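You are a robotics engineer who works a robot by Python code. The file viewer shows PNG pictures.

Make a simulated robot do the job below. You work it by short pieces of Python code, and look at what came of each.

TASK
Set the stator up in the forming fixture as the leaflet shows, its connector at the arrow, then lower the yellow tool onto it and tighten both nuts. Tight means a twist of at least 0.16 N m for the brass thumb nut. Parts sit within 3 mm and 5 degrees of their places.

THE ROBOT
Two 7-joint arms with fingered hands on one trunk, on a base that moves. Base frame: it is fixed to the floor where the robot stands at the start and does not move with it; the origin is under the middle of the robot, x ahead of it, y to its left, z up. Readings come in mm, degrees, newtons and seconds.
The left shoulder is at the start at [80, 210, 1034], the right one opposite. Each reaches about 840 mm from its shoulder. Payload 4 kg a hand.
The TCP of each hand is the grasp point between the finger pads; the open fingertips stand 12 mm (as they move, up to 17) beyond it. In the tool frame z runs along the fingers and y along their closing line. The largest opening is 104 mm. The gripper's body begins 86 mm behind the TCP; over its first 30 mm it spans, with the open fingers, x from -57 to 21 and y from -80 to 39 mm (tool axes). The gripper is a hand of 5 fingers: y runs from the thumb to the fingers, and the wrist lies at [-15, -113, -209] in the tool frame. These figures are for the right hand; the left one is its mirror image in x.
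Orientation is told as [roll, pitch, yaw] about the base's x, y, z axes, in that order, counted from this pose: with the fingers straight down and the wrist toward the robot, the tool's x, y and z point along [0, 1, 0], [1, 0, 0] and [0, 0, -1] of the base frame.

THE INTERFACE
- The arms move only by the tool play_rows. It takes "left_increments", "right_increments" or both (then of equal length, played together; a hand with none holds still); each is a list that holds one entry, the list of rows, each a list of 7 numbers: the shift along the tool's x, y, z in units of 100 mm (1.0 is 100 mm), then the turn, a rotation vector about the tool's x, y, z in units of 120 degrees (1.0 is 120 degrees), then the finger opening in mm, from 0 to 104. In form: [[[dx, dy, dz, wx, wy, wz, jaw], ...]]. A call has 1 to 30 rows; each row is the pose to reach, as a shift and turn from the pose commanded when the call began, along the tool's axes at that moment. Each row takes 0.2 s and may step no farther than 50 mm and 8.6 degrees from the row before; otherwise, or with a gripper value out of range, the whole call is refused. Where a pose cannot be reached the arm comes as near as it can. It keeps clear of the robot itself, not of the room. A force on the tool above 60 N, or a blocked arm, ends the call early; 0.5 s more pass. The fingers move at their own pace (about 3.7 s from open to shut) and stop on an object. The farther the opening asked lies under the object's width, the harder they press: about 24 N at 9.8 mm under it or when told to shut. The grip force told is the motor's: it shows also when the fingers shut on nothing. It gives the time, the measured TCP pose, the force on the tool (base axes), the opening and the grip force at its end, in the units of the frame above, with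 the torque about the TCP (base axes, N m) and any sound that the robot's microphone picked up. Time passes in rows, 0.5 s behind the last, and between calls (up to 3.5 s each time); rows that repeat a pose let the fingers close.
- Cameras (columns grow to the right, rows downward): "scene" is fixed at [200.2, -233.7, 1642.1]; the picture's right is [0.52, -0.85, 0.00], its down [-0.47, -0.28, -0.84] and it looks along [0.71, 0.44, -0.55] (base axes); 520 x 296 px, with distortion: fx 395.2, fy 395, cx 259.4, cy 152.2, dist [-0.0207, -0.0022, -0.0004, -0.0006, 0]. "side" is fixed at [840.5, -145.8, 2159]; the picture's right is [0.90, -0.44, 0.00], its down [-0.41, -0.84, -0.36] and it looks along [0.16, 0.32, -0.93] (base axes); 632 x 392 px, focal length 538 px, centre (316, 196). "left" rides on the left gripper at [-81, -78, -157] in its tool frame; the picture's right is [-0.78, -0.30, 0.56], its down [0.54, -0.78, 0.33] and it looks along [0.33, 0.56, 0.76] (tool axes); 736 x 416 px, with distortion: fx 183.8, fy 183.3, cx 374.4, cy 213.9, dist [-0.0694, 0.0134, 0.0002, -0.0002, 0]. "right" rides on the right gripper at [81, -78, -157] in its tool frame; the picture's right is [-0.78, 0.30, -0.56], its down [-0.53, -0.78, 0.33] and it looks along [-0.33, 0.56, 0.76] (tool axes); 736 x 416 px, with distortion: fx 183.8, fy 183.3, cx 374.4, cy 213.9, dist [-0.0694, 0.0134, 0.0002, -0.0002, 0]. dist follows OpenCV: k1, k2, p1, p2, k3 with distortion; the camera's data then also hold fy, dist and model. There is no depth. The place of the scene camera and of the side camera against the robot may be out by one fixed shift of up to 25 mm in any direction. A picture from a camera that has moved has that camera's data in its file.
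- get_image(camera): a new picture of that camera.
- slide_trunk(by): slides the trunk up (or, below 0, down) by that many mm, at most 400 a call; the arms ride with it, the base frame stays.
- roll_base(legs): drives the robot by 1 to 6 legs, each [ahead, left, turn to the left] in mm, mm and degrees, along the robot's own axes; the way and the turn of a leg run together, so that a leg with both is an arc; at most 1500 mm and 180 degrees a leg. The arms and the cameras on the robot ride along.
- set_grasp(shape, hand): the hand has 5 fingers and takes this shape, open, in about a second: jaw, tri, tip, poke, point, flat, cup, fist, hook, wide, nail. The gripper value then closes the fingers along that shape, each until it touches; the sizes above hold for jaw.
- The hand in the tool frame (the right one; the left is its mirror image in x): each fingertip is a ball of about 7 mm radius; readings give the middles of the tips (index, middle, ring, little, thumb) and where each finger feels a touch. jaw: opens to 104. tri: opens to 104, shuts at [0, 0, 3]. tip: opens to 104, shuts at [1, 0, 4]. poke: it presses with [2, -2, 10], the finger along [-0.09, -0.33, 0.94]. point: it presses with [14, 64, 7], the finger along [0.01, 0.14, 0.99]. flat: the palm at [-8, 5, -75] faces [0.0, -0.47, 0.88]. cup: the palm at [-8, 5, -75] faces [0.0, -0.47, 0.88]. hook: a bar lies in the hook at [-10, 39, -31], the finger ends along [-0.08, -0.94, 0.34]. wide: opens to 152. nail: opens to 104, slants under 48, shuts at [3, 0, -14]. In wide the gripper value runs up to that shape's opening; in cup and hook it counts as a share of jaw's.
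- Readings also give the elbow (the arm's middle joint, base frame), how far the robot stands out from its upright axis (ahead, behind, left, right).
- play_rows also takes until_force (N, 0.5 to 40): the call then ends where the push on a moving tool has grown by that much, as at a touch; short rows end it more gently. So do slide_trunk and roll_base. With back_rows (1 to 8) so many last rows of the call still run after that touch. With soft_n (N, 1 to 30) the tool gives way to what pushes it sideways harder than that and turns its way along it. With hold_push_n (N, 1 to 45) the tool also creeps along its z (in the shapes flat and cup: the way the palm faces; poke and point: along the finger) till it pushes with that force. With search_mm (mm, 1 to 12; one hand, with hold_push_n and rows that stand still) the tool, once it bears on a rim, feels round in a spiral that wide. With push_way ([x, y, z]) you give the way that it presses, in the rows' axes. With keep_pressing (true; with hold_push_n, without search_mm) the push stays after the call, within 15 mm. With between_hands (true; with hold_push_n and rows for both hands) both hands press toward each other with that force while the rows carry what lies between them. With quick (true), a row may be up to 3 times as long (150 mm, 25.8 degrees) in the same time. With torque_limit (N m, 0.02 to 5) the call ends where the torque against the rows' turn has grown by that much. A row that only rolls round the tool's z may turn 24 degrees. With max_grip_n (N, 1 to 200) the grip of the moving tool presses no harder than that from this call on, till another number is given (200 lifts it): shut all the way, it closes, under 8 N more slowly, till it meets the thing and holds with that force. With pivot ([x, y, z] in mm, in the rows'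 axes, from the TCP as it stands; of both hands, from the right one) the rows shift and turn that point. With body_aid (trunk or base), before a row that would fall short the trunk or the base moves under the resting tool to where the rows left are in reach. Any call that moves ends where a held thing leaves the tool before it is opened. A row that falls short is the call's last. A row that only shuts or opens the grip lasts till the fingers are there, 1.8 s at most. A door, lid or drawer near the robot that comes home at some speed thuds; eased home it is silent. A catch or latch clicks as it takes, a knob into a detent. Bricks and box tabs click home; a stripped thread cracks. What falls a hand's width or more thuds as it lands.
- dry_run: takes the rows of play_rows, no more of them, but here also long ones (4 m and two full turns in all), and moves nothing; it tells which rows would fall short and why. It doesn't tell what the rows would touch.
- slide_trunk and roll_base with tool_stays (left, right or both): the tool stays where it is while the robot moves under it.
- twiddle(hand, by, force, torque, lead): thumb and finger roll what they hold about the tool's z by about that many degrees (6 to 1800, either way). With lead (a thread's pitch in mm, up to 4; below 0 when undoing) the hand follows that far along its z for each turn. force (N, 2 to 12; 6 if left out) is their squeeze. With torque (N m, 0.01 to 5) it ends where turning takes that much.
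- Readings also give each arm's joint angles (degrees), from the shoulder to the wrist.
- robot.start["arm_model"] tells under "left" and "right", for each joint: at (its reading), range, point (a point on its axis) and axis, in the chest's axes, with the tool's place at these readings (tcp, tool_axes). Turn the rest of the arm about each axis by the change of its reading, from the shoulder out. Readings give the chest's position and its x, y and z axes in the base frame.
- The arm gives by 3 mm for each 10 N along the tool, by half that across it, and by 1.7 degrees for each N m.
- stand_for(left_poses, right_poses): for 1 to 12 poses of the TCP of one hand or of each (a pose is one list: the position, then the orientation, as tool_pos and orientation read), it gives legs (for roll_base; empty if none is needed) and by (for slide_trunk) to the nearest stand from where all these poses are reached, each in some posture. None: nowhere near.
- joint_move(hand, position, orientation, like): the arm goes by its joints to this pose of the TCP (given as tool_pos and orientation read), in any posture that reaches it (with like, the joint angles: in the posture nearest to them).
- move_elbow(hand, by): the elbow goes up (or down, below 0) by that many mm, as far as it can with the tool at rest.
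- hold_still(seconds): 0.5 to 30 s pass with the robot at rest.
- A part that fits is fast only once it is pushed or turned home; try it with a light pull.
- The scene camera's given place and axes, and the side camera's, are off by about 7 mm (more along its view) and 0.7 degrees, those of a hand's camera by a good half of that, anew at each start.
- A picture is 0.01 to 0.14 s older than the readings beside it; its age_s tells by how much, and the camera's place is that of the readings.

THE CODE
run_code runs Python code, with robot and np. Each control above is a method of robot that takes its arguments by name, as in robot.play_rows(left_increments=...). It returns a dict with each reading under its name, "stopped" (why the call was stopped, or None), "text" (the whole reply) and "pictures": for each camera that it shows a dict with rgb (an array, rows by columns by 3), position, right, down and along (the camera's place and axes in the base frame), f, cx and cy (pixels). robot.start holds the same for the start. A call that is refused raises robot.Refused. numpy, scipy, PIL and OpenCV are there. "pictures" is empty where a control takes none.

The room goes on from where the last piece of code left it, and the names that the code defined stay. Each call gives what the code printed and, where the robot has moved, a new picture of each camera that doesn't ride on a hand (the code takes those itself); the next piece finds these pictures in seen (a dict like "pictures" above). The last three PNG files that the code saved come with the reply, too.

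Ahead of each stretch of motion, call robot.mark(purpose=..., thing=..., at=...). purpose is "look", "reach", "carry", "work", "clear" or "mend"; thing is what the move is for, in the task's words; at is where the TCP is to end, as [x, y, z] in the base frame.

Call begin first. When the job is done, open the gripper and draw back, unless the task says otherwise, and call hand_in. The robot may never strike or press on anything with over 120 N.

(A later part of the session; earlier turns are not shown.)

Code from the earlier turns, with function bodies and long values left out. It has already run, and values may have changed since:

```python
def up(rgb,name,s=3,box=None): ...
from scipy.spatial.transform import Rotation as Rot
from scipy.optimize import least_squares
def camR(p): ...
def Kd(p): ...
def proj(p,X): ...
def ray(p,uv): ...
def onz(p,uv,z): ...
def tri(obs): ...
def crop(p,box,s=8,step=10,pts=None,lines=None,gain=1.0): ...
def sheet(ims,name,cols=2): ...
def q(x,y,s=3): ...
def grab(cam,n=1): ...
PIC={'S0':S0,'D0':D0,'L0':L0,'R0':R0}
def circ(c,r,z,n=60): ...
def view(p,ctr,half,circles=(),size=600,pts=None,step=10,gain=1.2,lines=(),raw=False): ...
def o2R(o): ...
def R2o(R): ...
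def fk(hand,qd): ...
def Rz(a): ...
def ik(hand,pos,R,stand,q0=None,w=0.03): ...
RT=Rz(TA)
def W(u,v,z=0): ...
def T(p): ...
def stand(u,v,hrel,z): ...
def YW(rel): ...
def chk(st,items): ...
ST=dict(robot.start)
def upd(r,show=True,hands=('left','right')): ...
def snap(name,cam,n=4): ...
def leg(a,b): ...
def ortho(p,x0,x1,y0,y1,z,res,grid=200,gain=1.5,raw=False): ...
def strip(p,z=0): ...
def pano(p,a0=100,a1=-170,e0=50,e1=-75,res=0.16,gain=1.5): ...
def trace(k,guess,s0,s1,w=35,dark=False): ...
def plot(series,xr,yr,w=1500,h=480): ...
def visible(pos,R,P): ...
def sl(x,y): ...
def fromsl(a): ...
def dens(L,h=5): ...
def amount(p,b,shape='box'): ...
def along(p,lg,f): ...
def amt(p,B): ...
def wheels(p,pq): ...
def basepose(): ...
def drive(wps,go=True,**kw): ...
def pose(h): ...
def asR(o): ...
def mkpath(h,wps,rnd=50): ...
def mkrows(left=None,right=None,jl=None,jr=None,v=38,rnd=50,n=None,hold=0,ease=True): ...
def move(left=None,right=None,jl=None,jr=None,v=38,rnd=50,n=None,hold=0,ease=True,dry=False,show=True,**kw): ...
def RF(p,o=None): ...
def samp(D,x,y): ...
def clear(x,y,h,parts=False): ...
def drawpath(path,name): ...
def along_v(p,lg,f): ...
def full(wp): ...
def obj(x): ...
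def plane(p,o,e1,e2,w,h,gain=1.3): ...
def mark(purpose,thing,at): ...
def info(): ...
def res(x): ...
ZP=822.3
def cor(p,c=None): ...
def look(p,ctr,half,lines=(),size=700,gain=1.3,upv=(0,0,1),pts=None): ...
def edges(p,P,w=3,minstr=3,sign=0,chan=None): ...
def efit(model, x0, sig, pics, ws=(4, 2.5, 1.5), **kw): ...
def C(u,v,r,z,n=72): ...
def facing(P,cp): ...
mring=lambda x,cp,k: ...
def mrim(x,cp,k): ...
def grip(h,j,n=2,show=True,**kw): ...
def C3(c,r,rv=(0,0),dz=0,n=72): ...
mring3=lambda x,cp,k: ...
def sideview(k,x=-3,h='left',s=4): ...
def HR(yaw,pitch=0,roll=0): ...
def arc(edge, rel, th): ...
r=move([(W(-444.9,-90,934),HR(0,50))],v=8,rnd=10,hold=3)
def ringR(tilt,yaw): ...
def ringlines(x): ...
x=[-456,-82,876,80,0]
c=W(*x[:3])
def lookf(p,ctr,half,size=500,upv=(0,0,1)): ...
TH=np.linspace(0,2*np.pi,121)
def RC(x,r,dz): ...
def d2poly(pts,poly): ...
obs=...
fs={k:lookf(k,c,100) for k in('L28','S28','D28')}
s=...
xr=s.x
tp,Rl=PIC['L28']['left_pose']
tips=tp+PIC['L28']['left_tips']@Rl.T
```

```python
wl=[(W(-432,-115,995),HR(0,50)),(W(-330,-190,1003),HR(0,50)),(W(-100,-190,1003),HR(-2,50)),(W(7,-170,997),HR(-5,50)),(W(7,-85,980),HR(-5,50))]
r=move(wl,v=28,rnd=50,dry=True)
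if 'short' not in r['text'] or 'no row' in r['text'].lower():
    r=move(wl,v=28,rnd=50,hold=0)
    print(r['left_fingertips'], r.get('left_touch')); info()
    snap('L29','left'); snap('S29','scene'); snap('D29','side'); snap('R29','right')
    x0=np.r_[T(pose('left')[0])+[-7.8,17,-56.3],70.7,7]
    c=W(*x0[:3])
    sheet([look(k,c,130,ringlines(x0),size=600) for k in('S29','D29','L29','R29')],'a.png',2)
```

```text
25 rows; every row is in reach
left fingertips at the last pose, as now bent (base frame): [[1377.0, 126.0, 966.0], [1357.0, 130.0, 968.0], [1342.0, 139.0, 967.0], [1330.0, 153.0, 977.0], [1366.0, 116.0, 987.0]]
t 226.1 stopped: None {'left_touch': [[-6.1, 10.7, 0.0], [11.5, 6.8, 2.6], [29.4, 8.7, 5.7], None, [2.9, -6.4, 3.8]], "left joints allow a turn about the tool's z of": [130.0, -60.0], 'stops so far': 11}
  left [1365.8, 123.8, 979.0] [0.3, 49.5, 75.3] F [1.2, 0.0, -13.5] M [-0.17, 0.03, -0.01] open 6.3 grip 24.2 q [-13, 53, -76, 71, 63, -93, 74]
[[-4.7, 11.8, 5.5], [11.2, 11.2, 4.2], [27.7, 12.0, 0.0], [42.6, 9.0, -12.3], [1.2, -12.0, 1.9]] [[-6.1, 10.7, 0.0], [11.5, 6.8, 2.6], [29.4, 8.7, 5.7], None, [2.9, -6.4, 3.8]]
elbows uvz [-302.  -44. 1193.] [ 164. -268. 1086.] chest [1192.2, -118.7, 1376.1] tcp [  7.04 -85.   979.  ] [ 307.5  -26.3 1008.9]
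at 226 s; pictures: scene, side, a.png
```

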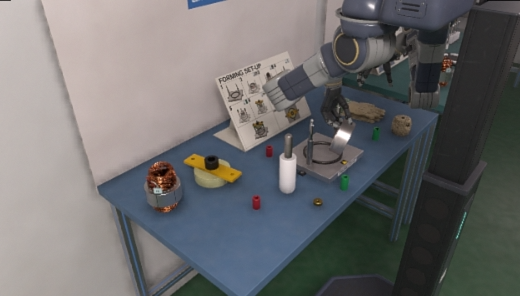

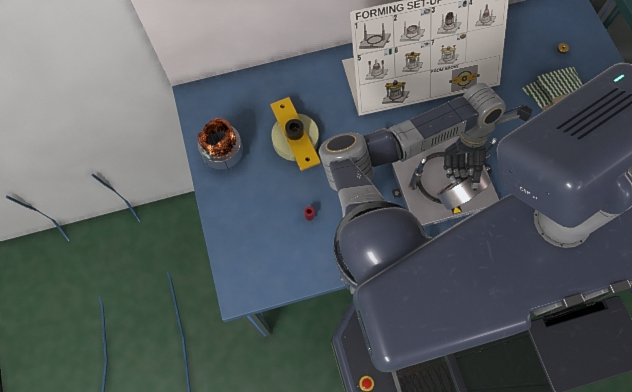

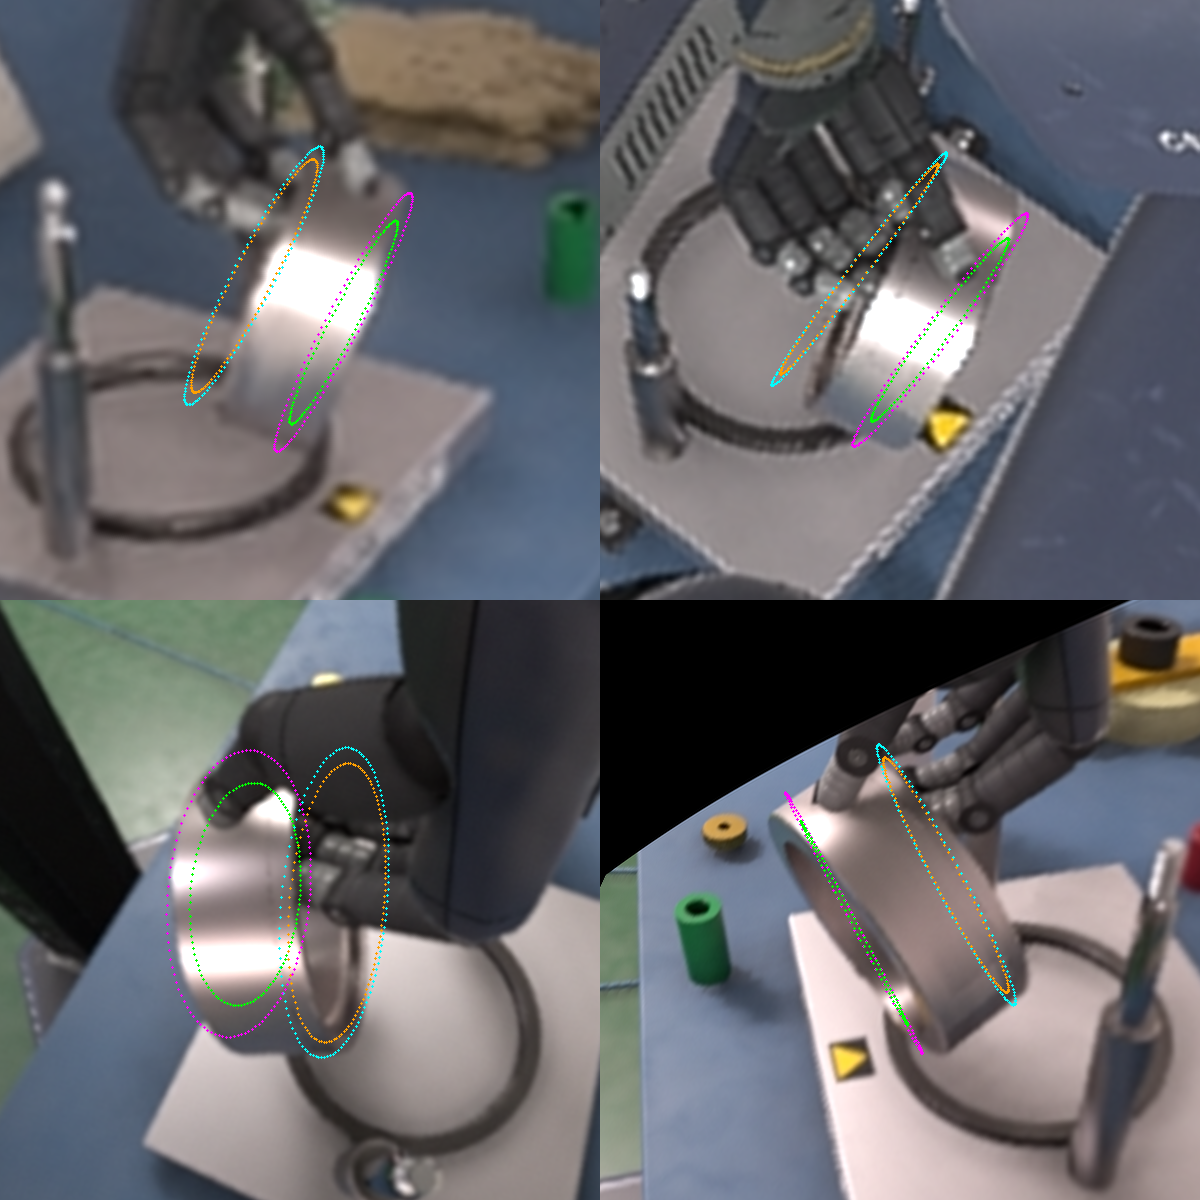

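```python
obs=[('R29',-22,[(170,225),(180,213),(330,447),(345,450),(310,430),(250,370),(195,290)]),('R29',22,[(330,190),(370,250),(410,325),(426,375),(415,400)]),
('L29',22,[(293,280),(293,360),(303,440),(325,455),(350,430),(362,370)]),('L29',-22,[(190,215),(172,300),(180,390),(215,440)]),
('D29',-22,[(425,210),(400,290),(360,375),(315,440)]),('D29',22,[(210,405),(215,360)]),
('S29',-22,[(400,195),(385,290),(345,390),(310,450)]),('S29',22,[(222,405),(245,310),(280,230)])]
fs={k:lookf(k,c,130,600) for k in('L29','S29','D29','R29')}
s=least_squares(lambda x:np.concatenate([d2poly(P,fs[k](RC(x,63,dz))) for k,dz,P in obs]),x0+[0,-5,0,0,12],loss='soft_l1')
print(s.x.round(1),s.fun.round(1)); xr=s.x
tp,Rl=PIC['L29']['left_pose']; tips=tp+PIC['L29']['left_tips']@Rl.T
sheet([look(k,c,130,ringlines(xr),size=600,pts=tips) for k in('S29','D29','L29','R29')],'a.png',2)
B=RC(xr,63,-22); print('lowest',T(B[B[:,2].argmin()]))
def inring(x,P): return (np.array(P)-W(*x[:3]))@(RT@ringR(x[3],x[4]))
q=inring(xr,np.r_[tips,[tp]]); print(q.round(1),np.hypot(q[:,0],q[:,1]).round(1))
```

```text
[  4.9 -71.6 921.7  72.2  19.8] [ 2.5  5.7  7.   1.   5.2  3.   3.7 12.3  4.5  0.9  3.5  0.5  5.4  3.3 15.2  3.9  9.3  4.4 14.8  7.3  0.3  8.3  1.6  2.8  3.1  0.9  1.6  0.2  0.4  7.6  4.3
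  1.7  0.3  6.7  0.6]
lowest [  5.5  -73.17 855.04]
[[  3.1 -46.3   2.1]
 [-11.1 -45.4   9.3]
 [-24.5 -44.3  19.7]
 [-35.  -50.2  35.2]
 [ -7.5 -68.5  -0.4]
 [ -2.6 -58.6   4.7]] [46.4 46.7 50.7 61.2 68.9 58.7]
at 226 s; pictures: a.png
```

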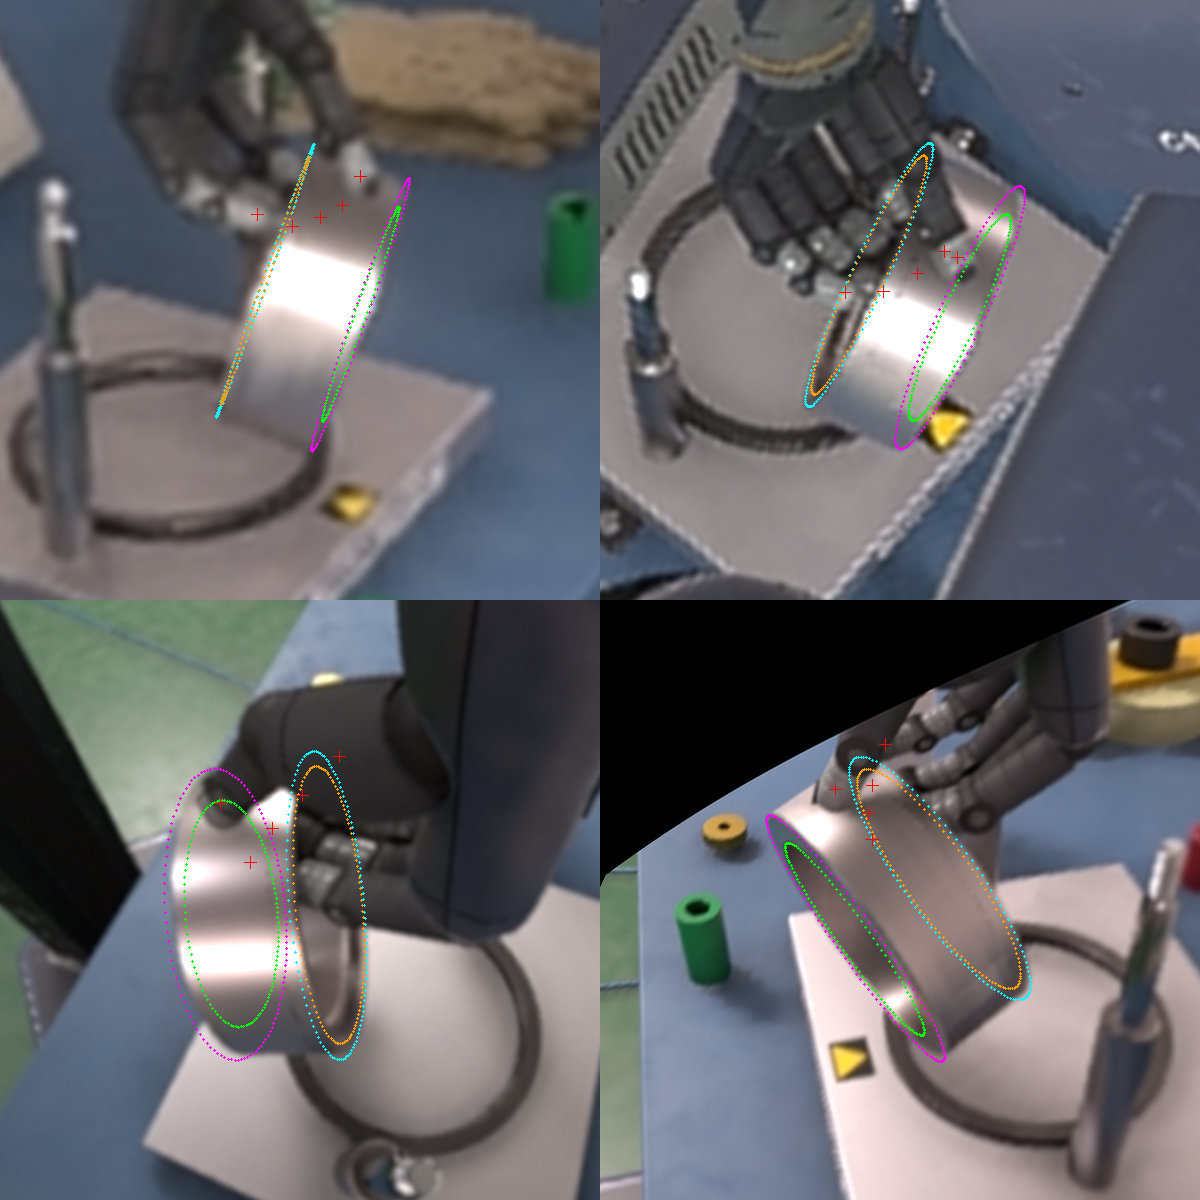

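```python
def handpts(h,p,R):
    sx=1 if h=='right' else -1
    P=[([81*sx,-78,-157],28),([50*sx,-90,-175],25),([-15*sx,-113,-209],50),([-15*sx,-70,-160],45)]
    for x in(-48,14):
        for y,z in((30,-86),(-70,-86),(30,-116),(-70,-116),(45,-45),(30,-15)): P.append(([x*sx,y,z],10))
    P.append(([5*sx,-45,-30],14))
    return [(T(p+R@np.array(a,float)),r) for a,r in P]
def postclear(h,p,R):
    best=1e9
    for i,(q,r) in enumerate(handpts(h,p,R)):
        for u in(-88.2,88.2):
            for z1,rp in((923,10),(1002,6)):
                d=np.hypot(max(np.hypot(q[0]-u,q[1])-rp,0),max(q[2]-z1,0))-r
                if d<best: best=d; who=(i,u)
    return round(best),who
Rrel=(RT@ringR(xr[3],xr[4])).T@Rl; trel=inring(xr,tp)
def lay(th,E,yaw,back=0):
    Rr=RT@ringR(th,yaw); d=np.array([-np.sin(np.radians(yaw)),np.cos(np.radians(yaw))])
    e=W(E*d[0],E*d[1],ZP); p=e+Rr@(trel-np.array([0,62.5,-22]))
    return p,RT@ringR(th+back,yaw)@Rrel
q0=ST['left_joint angles']
for yaw in(0,10,20):
    print('yaw',yaw)
    for th,E,b in((72,39,0),(55,39,5),(35,40,10),(15,58,14),(0,63,16)):
        p,R=lay(th,E,yaw,b); print(' ',th,T(p).round(1),np.round(R2o(R),1),postclear('left',p,R),handpts('left',p,R)[0][0].round())
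yaw=10
ww=[(lay(72,39,yaw)[0]+[0,0,12],lay(72,39,yaw)[1])]+[lay(th,E,yaw,b) for th,E,b in((72,39,0),(55,39,5),(35,40,10),(15,58,14),(0,63,16))]
move(ww,v=20,rnd=5,dry=True)
```

```text
yaw 0
  72 [ -2.6  27.  945.7] [ 0.4 49.3 55.6] (62, (15, 88.2)) [ 100.   55. 1107.]
  55 [ -2.6  -8.6 936.8] [ 6.7 38.2 60. ] (47, (15, 88.2)) [ 100.  -15. 1100.]
  35 [ -2.6 -43.9 913.7] [12.2 23.9 62.9] (20, (12, 88.2)) [ 100.  -92. 1070.]
  15 [ -2.6 -52.1 879.5] [16.9  8.6 64.2] (23, (12, 88.2)) [ 100. -142. 1016.]
  0 [ -2.6 -58.1 849. ] [20.4 -4.  64.3] (37, (14, 88.2)) [ 100. -176.  962.]
yaw 10
  72 [ -7.2  26.2 945.7] [ 0.4 49.3 65.6] (61, (9, -88.2)) [  89.   71. 1107.]
  55 [ -1.   -8.9 936.8] [ 6.7 38.2 70. ] (41, (9, -88.2)) [ 101.    3. 1100.]
  35 [  5.1 -43.6 913.7] [12.2 23.9 72.9] (27, (12, 88.2)) [ 115.  -73. 1070.]
  15 [  6.5 -51.7 879.5] [16.9  8.6 74.2] (16, (12, 88.2)) [ 123. -122. 1016.]
  0 [  7.6 -57.7 849. ] [20.4 -4.  74.3] (31, (14, 88.2)) [ 129. -156.  962.]
yaw 20
  72 [-11.6  24.5 945.7] [ 0.4 49.3 75.6] (48, (9, -88.2)) [  75.   86. 1107.]
  55 [  0.5  -8.9 936.8] [ 6.7 38.2 80. ] (32, (9, -88.2)) [  99.   20. 1100.]
  35 [ 12.6 -42.1 913.7] [12.2 23.9 82.9] (35, (10, 88.2)) [ 126.  -52. 1070.]
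  15 [ 15.4 -49.8 879.5] [16.9  8.6 84.2] (13, (12, 88.2)) [ 143.  -99. 1016.]
  0 [ 17.5 -55.5 849. ] [20.4 -4.  84.3] (18, (12, 88.2)) [ 154. -131.  962.]
25 rows; every row is in reach
left fingertips at the last pose, as now bent (base frame): [[1376.0, 163.0, 844.0], [1363.0, 165.0, 851.0], [1350.0, 169.0, 860.0], [1339.0, 168.0, 878.0], [1367.0, 141.0, 847.0]]
at 226 s; pictures: scene, side
```

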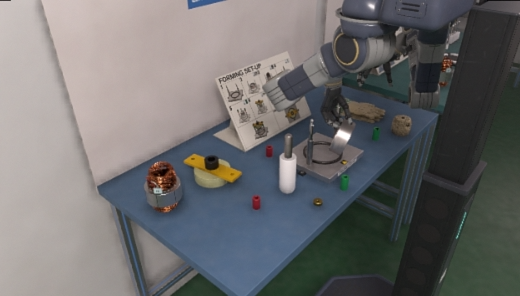

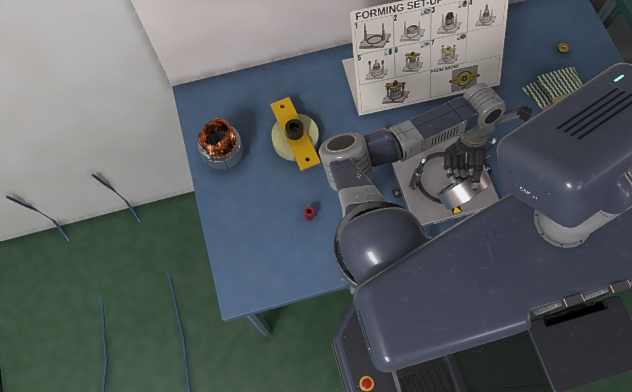

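```python
yaw=5
p,R=lay(72,39,yaw)
r=move([(W(0,-25,966),R),(p+[0,0,10],R)],v=22,rnd=30)
r=move([(p+[0,0,-7],R)],v=3,ease=False,until_force=6)
print(r['left_fingertips'], r.get('left_touch')); info()
snap('L30','left'); snap('S30','scene'); snap('D30','side'); snap('R30','right')
tp,Rl=pose('left')[0],o2R(ST['left_orientation'])
def ringfromhand(tp,Rl):
    Rr=Rl@Rrel.T; cc=T(tp-Rr@trel); ax=RT.T@Rr[:,2]
    return np.r_[cc,np.degrees(np.arccos(ax[2])),np.degrees(np.arctan2(-ax[0],ax[1]))]
x0=ringfromhand(tp,Rl); print(x0)
c=W(0,20,880)
sheet([look(k,c,130,ringlines(x0),size=600) for k in('S30','D30','L30','R30')],'a.png',2)
```

```text
t 228.4 stopped: None {'left_touch': [[-2.3, 8.9, 0.5], [14.2, 5.5, 1.6], None, None, [0.9, -6.8, 4.5]], "left joints allow a turn about the tool's z of": [60.0, -40.0], 'stops so far': 11}
  left [1375.0, 236.0, 956.6] [0.3, 49.3, 60.6] F [-0.1, -0.3, -13.7] M [-0.2, 0.0, 0.07] open 6.3 grip 24.0 q [-22, 62, -74, 39, 68, -88, 39]
t 230.2 stopped: stopped in row 6 (left hand): the force on the tool changed by as much as was asked; the commanded pose now lies on the row's line, as far along as the tool got {'left_touch': [[-2.4, 5.3, 1.2], [16.0, 6.1, 2.1], [27.1, 8.0, 2.0], None, [2.5, -8.8, 4.9]], "left joints allow a turn about the tool's z of": [60.0, -30.0], 'stops so far': 11, 'stopped in row 6 (left hand)': "the force on the tool changed by as much as was asked; the commanded pose now lies on the row's line, as far along as the tool got"}
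  left [1375.6, 236.9, 943.6] [0.8, 49.4, 60.9] F [0.9, -1.3, -10.0] M [-0.19, -0.02, -0.05] open 6.3 grip 24.2 q [-23, 62, -73, 36, 67, -86, 38]
[[-3.6, 9.7, 3.7], [15.6, 10.0, 2.9], [27.4, 9.2, -1.2], [42.6, 9.0, -12.3], [2.6, -13.3, 2.9]] [[-2.4, 5.3, 1.2], [16.0, 6.1, 2.1], [27.1, 8.0, 2.0], None, [2.5, -8.8, 4.9]]
elbows uvz [-249.  -33. 1231.] [ 166. -266. 1085.] chest [1193.5, -119.1, 1376.8] tcp [ -3.15  28.06 943.6 ] [ 307.63  -25.87 1008.7 ]
[ -2.04  41.81 886.39  72.     4.9 ]
at 230 s; pictures: scene, side, a.png
```

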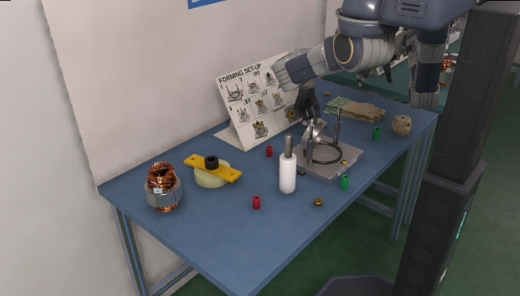

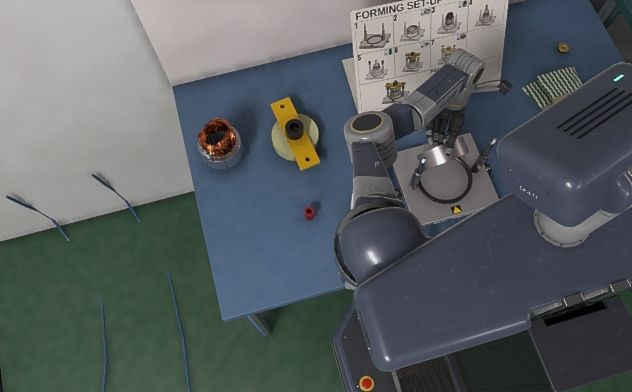

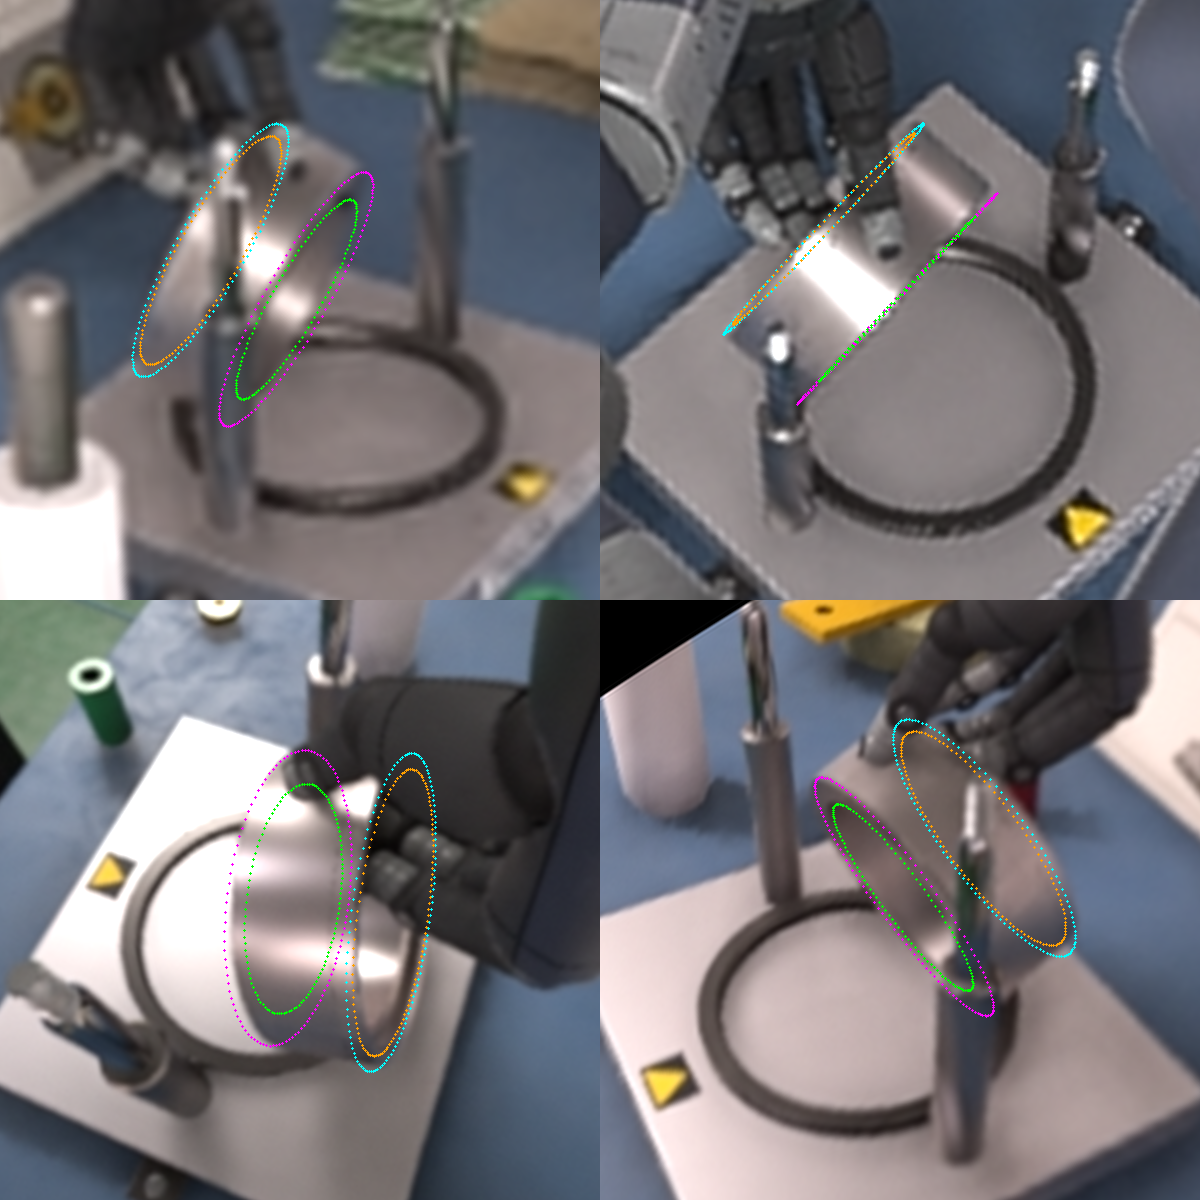

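```python
def lay(th,E,yaw,back=0,rb=0):
    Rr=RT@ringR(th,yaw); d=np.array([-np.sin(np.radians(yaw)),np.cos(np.radians(yaw))])
    e=W(E*d[0],E*d[1],ZP); p=e+Rr@(trel-np.array([0,60.5,-22]))
    return p,RT@ringR(th+back,yaw)@Rot.from_euler('y',-rb,degrees=True).as_matrix()@Rrel
ww=[lay(th,E,4,b,rb) for th,E,b,rb in((62,41,3,1),(50,41,6,2),(37,42,10,3),(26,49,12,4),(16,56,14,5))]
for p,R in ww: print(T(p).round(1),np.round(R2o(R),1),postclear('left',p,R))
r=move(ww,v=12,rnd=10,hold=2)
print(r['left_fingertips'], r.get('left_touch')); info()
snap('L31','left'); snap('S31','scene'); snap('D31','side'); snap('R31','right')
Rr=ringR(16,4); x0=np.r_[np.array([-3.9,56,ZP])-Rr@[0,60.5,-22],16,4]; print(x0)
c=W(0,0,860)
sheet([look(k,c,110,ringlines(x0),size=600) for k in('S31','D31','L31','R31')],'a.png',2)
```

```text
[ -3.2   8.5 940. ] [ 3.8 42.7 63. ] (55, (9, -88.2))
[ -1.5 -15.2 930.7] [ 7.  34.  65.9] (41, (9, -88.2))
[  0.  -37.1 915.3] [ 9.4 25.2 67.8] (33, (9, -88.2))
[  0.7 -46.4 898.5] [11.2 16.4 69.2] (25, (12, 88.2))
[  1.  -51.2 880.8] [12.4  8.4 70. ] (27, (12, 88.2))
t 235.7 stopped: None {'left_mean force': [-0.22, -1.55, -6.43], 'left_touch': [[-4.0, 4.1, 3.3], [8.8, 2.0, 0.7], [30.3, 6.3, 3.4], None, [4.0, -11.6, 4.0]], 'right_mean force': [-0.23, -0.14, -0.08], "left joints allow a turn about the tool's z of": [150.0, -70.0], 'stops so far': 11}
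  left [1363.5, 156.8, 881.6] [12.4, 8.2, 69.9] F [-0.5, -1.3, -5.4] M [0.02, 0.01, 0.03] open 5.0 grip 23.9 q [-22, 49, -98, 72, 23, -86, 94]
[[-3.8, 7.3, 4.4], [9.7, 6.1, 2.0], [28.9, 10.0, 0.1], [42.6, 9.0, -12.3], [3.4, -15.2, 3.4]] [[-4.0, 4.1, 3.3], [8.8, 2.0, 0.7], [30.3, 6.3, 3.4], None, [4.0, -11.6, 4.0]]
elbows uvz [-267.  -59. 1187.] [ 166. -266. 1085.] chest [1192.1, -120.5, 1375.5] tcp [ -1.01 -52.92 881.6 ] [ 307.21  -26.36 1009.2 ]
[ -0.27   4.03 860.12  16.     4.  ]
at 236 s; pictures: scene, side, a.png
```

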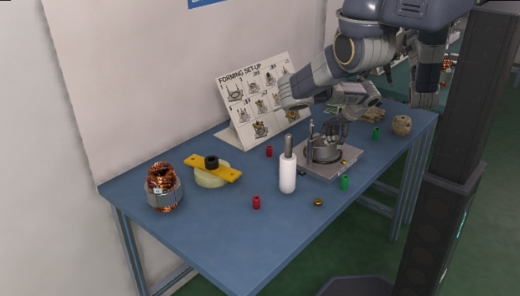

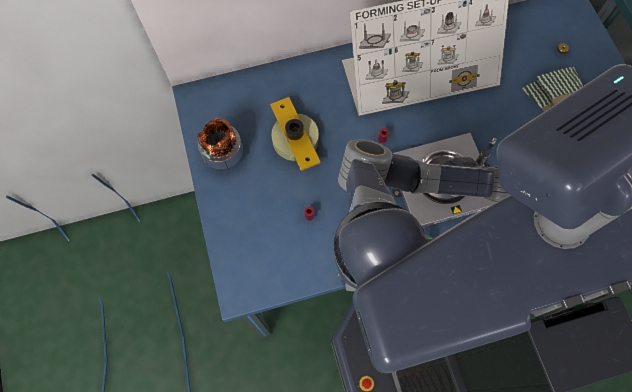

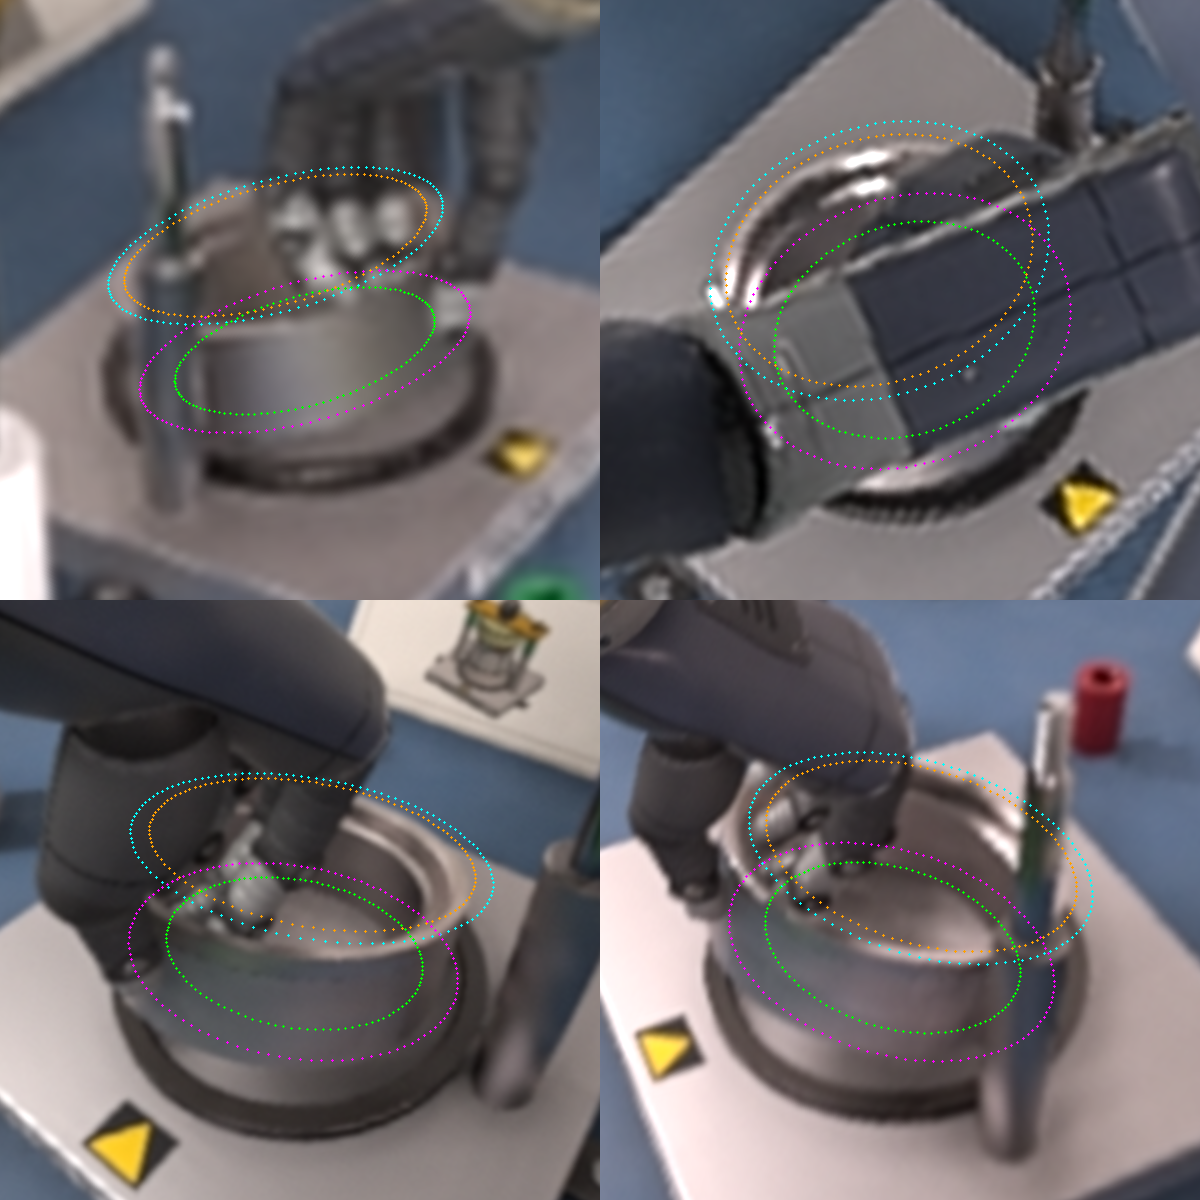

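```python
obs=[('L31',22,[(145,300),(175,335),(250,352),(350,355),(430,342),(478,305),(470,265),(420,220),(365,195)]),('L31',-22,[(150,415),(220,447),(320,462),(400,450)]),
('R31',22,[(118,235),(150,290),(220,338),(300,360),(380,362),(470,325),(480,290),(450,230),(400,190),(320,165)]),('R31',-22,[(140,370),(200,420),(290,455),(370,460)]),
('S31',22,[(205,337),(290,325),(380,295),(430,255),(220,185)]),('S31',-22,[(215,440),(300,430),(400,385)]),
('D31',22,[(108,295),(140,225),(200,170),(290,140)]),('D31',-22,[(260,492),(350,470),(430,410)])]
fs={k:lookf(k,c,110,600) for k in('L31','S31','D31','R31')}
s=least_squares(lambda x:np.concatenate([d2poly(P,fs[k](RC(x,x[5],dz))) for k,dz,P in obs]),np.r_[x0+[-3,-6,-2,-2,0],62],loss='soft_l1')
print(s.x.round(1),s.fun.round(1)); xr=s.x
tp,Rl=PIC['L31']['left_pose']; tips=tp+PIC['L31']['left_tips']@Rl.T
sheet([look(k,c,110,[RC(xr,xr[5],22),RC(xr,xr[5],-22),C(0,0,63.8,831),C(0,0,73.3,831)],size=600,pts=tips) for k in('S31','D31','L31','R31')],'a.png',2)
B=RC(xr,xr[5],-22); print('lowest',T(B[B[:,2].argmin()]),'highest',T(B[B[:,2].argmax()]),'bottom centre',T(B[:-1].mean(0)))
q=inring(xr,np.r_[tips,[tp]]); print(q.round(1),np.hypot(q[:,0],q[:,1]).round(1))
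```

```text
[ -3.    0.3 858.4  14.1   5.2  62.8] [ 2.6 15.7  6.2  1.2  0.7  2.6  3.2  3.7  2.   0.7  7.2  6.8  1.4 16.4  9.1  4.8  0.5  3.1  2.2  1.6  0.3  2.2  2.7  7.4 10.6  5.5  3.6  1.3  1.1  0.7  3.3
 16.1  2.7  8.5 18.8  4.9  5.2  6.7  5.7 10.4  1.8  7.6]
lowest [ -8.03  55.68 821.8 ] highest [  2.96 -65.69 852.31] bottom centre [ -2.54  -5.01 837.06]
[[  1.6 -50.4   5. ]
 [-10.8 -48.9  10.9]
 [-27.2 -41.1  18.4]
 [-37.3 -41.   33.9]
 [-10.7 -70.5   5.8]
 [ -2.8 -57.2   9.6]] [50.4 50.  49.3 55.4 71.4 57.3]
at 236 s; pictures: a.png
```

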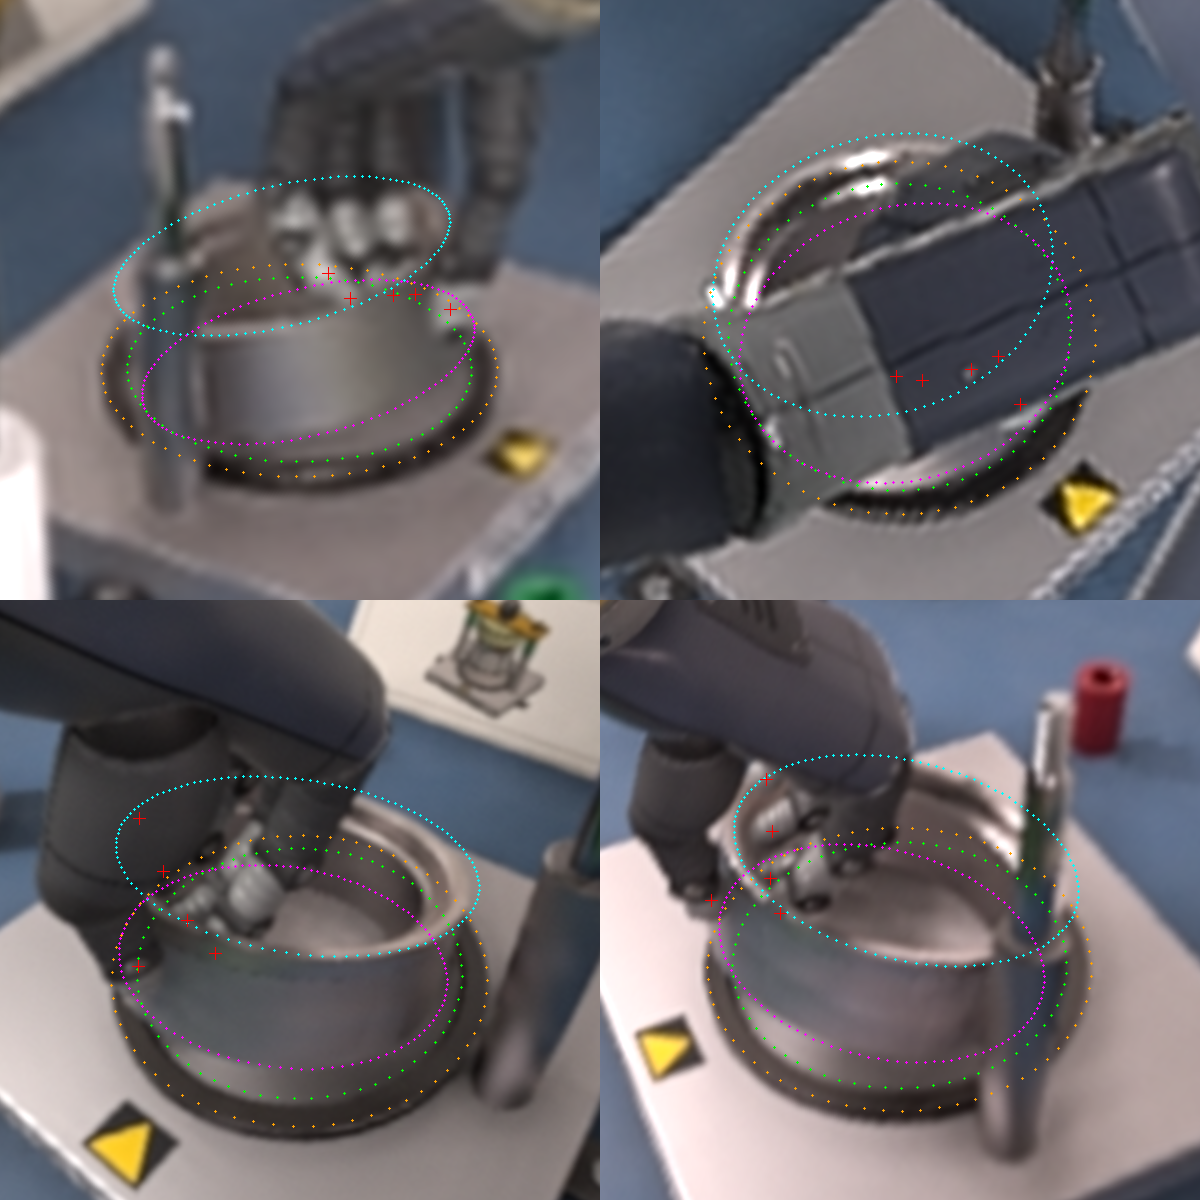

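```python
R1=lay(9,60,4,17,5)[1]; R2=lay(0,60,4,19,5)[1]
r=move([(W(2.5,-50,873),R1),(W(3,-53.2,862),None),(W(3,-55.8,853),R2),(W(3,-55.8,847),R2)],v=4,rnd=5,ease=False,until_force=12)
print(r['left_fingertips'], r.get('left_touch')); info()
snap('L32','left'); snap('S32','scene'); snap('D32','side'); snap('R32','right')
c=W(0,0,850)
sheet([look(k,c,110,[C(0,0,63,866.3),C(0,0,63.8,831)],size=600) for k in('S32','D32','L32','R32')],'a.png',2)
```

```text
t 240.6 stopped: stopped in row 21 (left hand): the force on the tool changed by as much as was asked; the commanded pose now lies on the row's line, as far along as the tool got {'left_touch': [[-13.8, 5.2, 4.3], [11.3, 2.3, 2.3], [31.0, 8.8, 5.5], None, [-2.6, -9.5, 4.0]], "left joints allow a turn about the tool's z of": [80.0, -60.0], 'stops so far': 11, 'stopped in row 21 (left hand)': "the force on the tool changed by as much as was asked; the commanded pose now lies on the row's line, as far along as the tool got"}
  left [1364.8, 156.4, 854.7] [15.0, -2.5, 70.7] F [-1.4, 1.2, -0.4] M [-0.01, 0.05, 0.17] open 2.7 grip 24.1 q [-31, 46, -101, 64, 15, -88, 103]
[[-13.4, 8.0, 4.1], [11.2, 6.8, 2.8], [27.7, 11.0, -1.2], [42.6, 9.0, -12.3], [-3.6, -15.3, 3.8]] [[-13.8, 5.2, 4.3], [11.3, 2.3, 2.3], [31.0, 8.8, 5.5], None, [-2.6, -9.5, 4.0]]
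elbows uvz [-238.  -80. 1173.] [ 161. -266. 1086.] chest [1190.3, -120.8, 1375.7] tcp [  0.34 -53.08 854.7 ] [ 305.83  -26.6  1009.1 ]
at 241 s; pictures: scene, side, a.png
```

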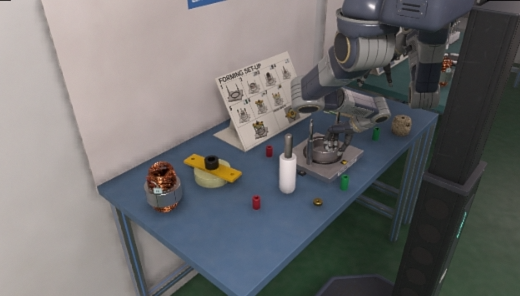

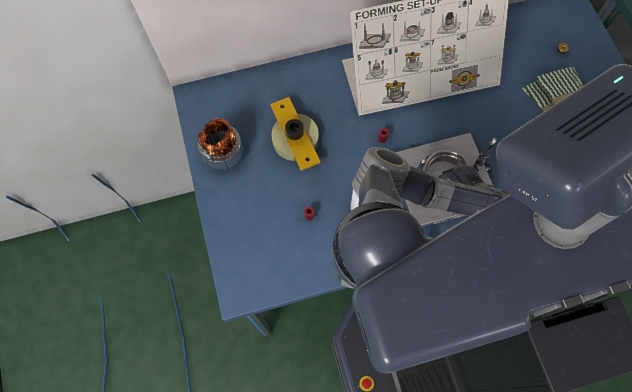

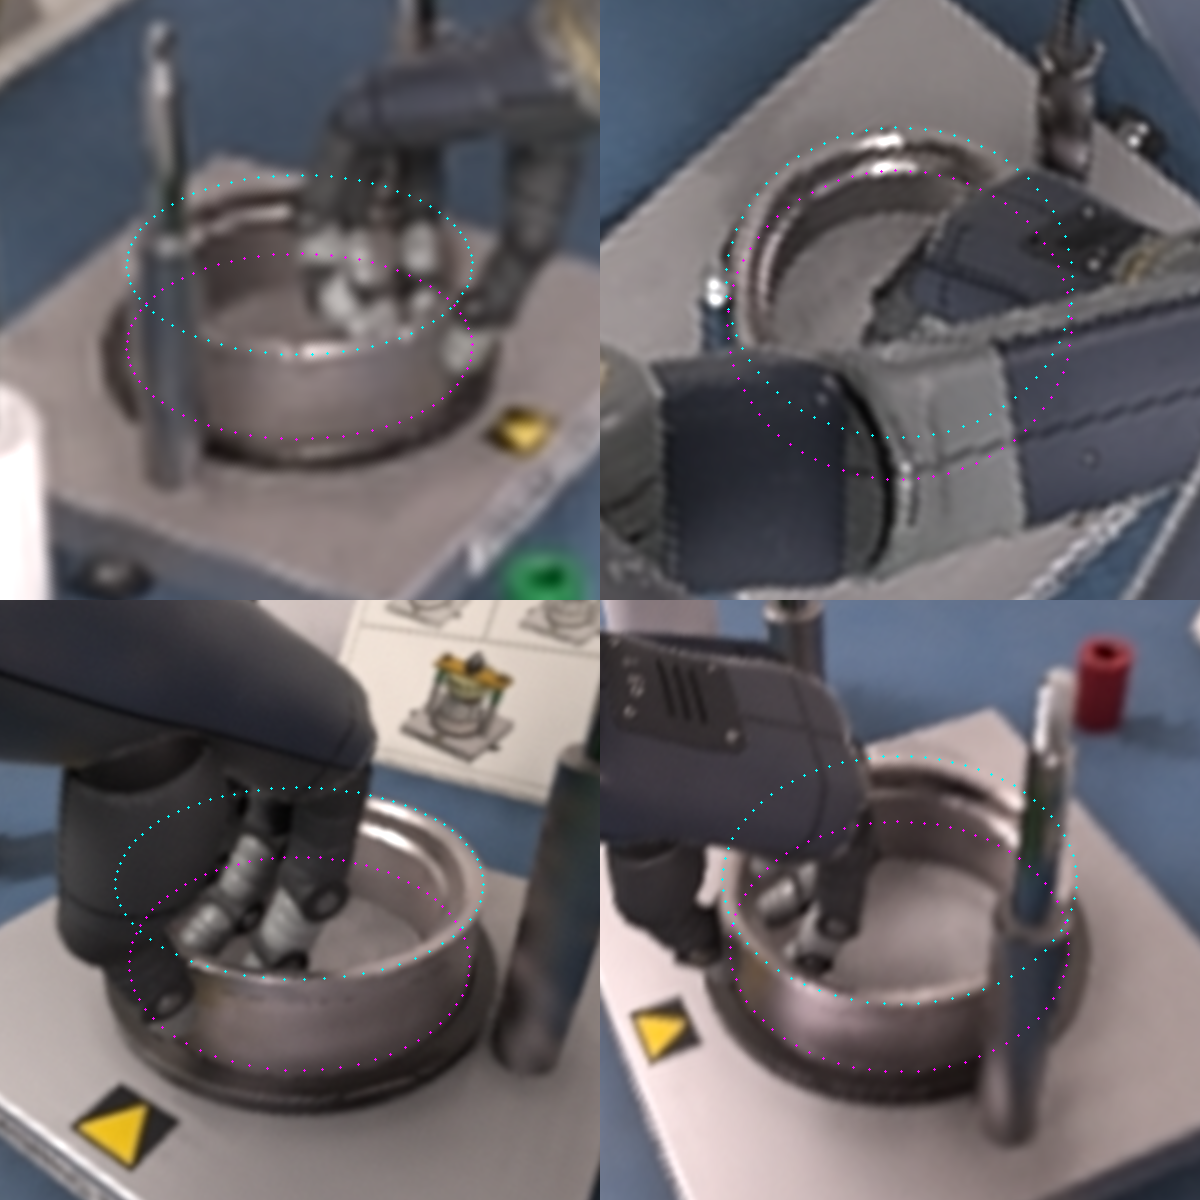

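```python
cs=W(-549,236.5,870)
L=[]
for k,p in PIC.items():
    try:
        pc=cor(p); uv=proj(pc,cs[None])[0]; d=np.linalg.norm(cs-pc['position']); H,Wd=p['rgb'].shape[:2]
        if k[0] in 'LR' and (cs-pc['position'])@pc['along']>0 and 0<uv[0]<Wd and 0<uv[1]<H: L.append((k,round(d),uv.round(),T(pc['position']).round()))
    except Exception as e: print(k,e)
for l in L: print(l)
def statlines(u,v): return [C(u,v,56,831),C(u,v,56,882),C(u,v,44,925),C(u,v,45,805)]
sheet([look(k,cs,100,statlines(-549,236.5),size=600) for k in('S32','D32')]+[look(k,cs,100,[],size=600) for k in('S32','D32')],'a.png',2)
```

```text
('L0', 623, array([313., 171.]), array([-973., -116., 1160.]))
('L1', 781, array([363., 202.]), array([-972., -114., 1426.]))
('R1', 936, array([199.,  59.]), array([-974., -372., 1441.]))
('L2', 772, array([366., 202.]), array([-962., -106., 1425.]))
('R2', 926, array([204.,  64.]), array([-962., -363., 1442.]))
('L3', 772, array([366., 202.]), array([-962., -106., 1425.]))
('R3', 926, array([204.,  64.]), array([-961., -363., 1441.]))
('L4', 1106, array([273., 373.]), array([-956., -628., 1427.]))
('L5', 1129, array([269., 368.]), array([-869., -692., 1427.]))
('L6', 1185, array([262., 366.]), array([-889., -752., 1427.]))
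('L7', 1199, array([260., 378.]), array([-886., -770., 1427.]))
('L9', 1192, array([261., 344.]), array([-1009.,  -713.,  1427.]))
('L10', 1192, array([261., 344.]), array([-1009.,  -713.,  1427.]))
('L12', 1256, array([253., 369.]), array([-915., -828., 1427.]))
('L13', 694, array([364., 290.]), array([-790.,  -99., 1427.]))
('L18', 6463, array([340., 106.]), array([ -438., -6214.,  1258.]))
('R18', 6493, array([353.,  55.]), array([ -207., -6235.,  1265.]))
('L19', 1042, array([373., 189.]), array([-274., -652., 1340.]))
('R19', 1125, array([234.,  91.]), array([ -40., -646., 1346.]))
('L20', 615, array([384., 305.]), array([-242.,  -11., 1342.]))
('L21', 443, array([338., 136.]), array([-412., -133., 1073.]))
('L22', 408, array([300.,  98.]), array([-413., -134.,  974.]))
('L23', 547, array([276., 106.]), array([-362., -266.,  978.]))
('L24', 547, array([276., 107.]), array([-362., -266.,  979.]))
('L25', 544, array([286., 114.]), array([-364., -257., 1007.]))
('L26', 541, array([277., 108.]), array([-361., -259.,  979.]))
('L27', 380, array([118.,  50.]), array([-365.,  -25., 1074.]))
('L28', 389, array([147.,  64.]), array([-361.,  -21., 1093.]))
('L29', 748, array([134., 249.]), array([  96.,  -28., 1142.]))
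('L30', 712, array([204., 325.]), array([  98.,   60., 1108.]))
('L31', 764, array([237., 282.]), array([ 101., -135., 1025.]))
('L32', 774, array([250., 280.]), array([ 107., -159.,  979.]))
at 241 s; pictures: a.png
```

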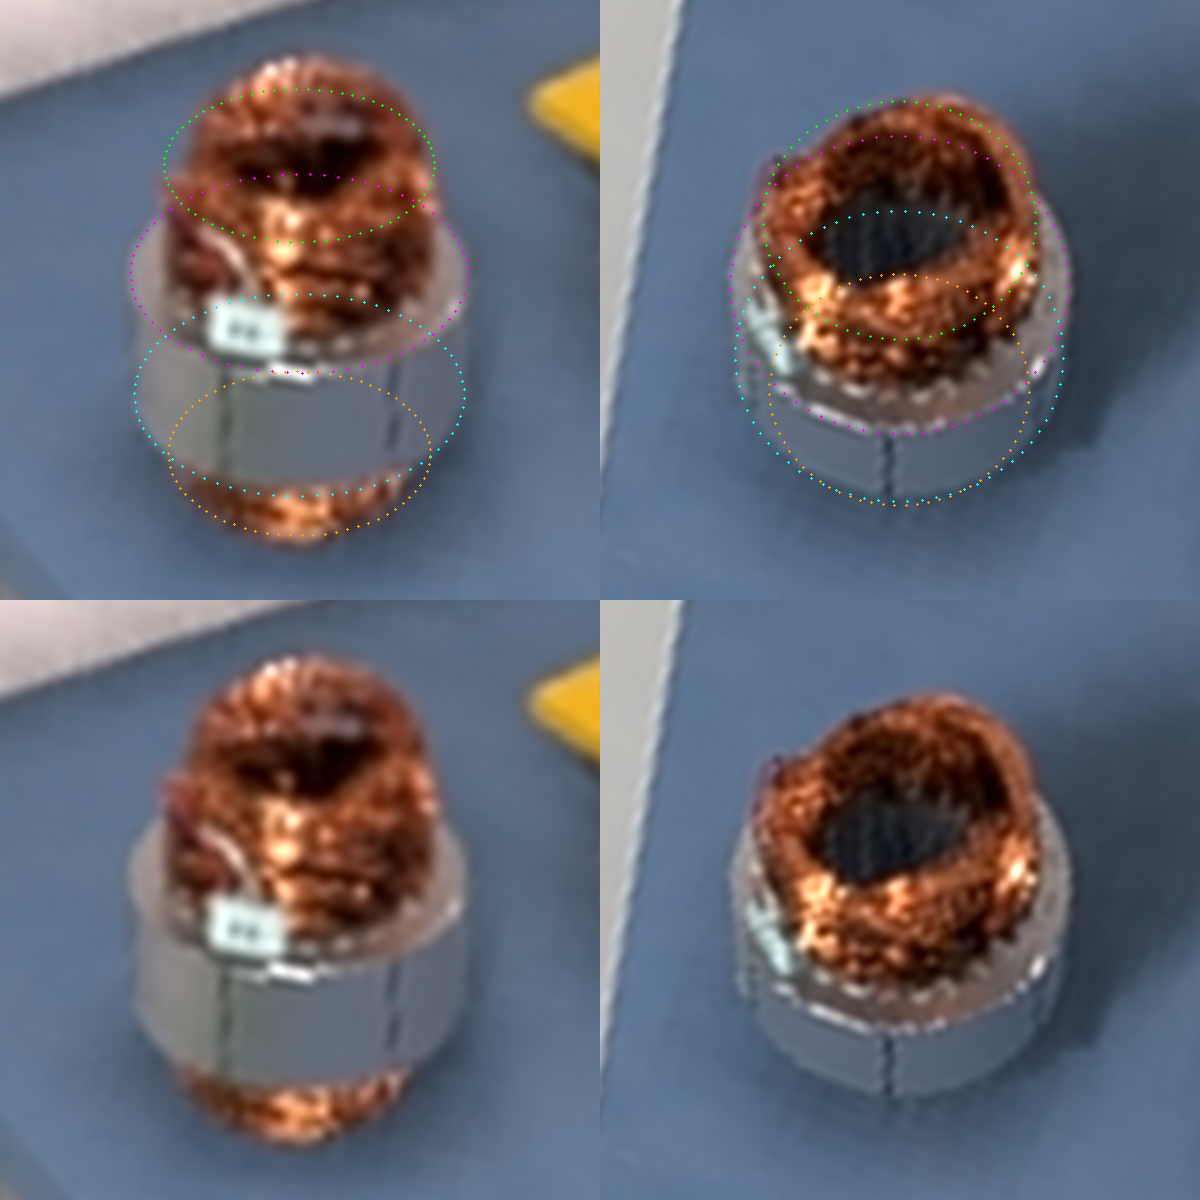

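```python
sheet([look(k,cs,95,[C(-549,236.5,56,882)],size=450) for k in('L27','L28','L22','L21','L25','L0')],'a.png',3)
for k in('S32','D32','L27','L22','L0'):
    d=T(cor(PIC[k])['position'])-np.array([-549,236.5,870]); print(k,'table az',np.degrees(np.arctan2(d[1],d[0]))%360,'el',np.degrees(np.arctan2(d[2],np.hypot(*d[:2]))))
```

```text
S32 table az 239.0040719401581 el 36.438918350120126
D32 table az 277.20333470935515 el 61.6924821002255
L27 table az 305.10074839555864 el 32.477459801158226
L22 table az 290.1375581786757 el 14.71900180393834
L0 table az 219.72058579328598 el 27.77108620538554
at 241 s; pictures: a.png
```

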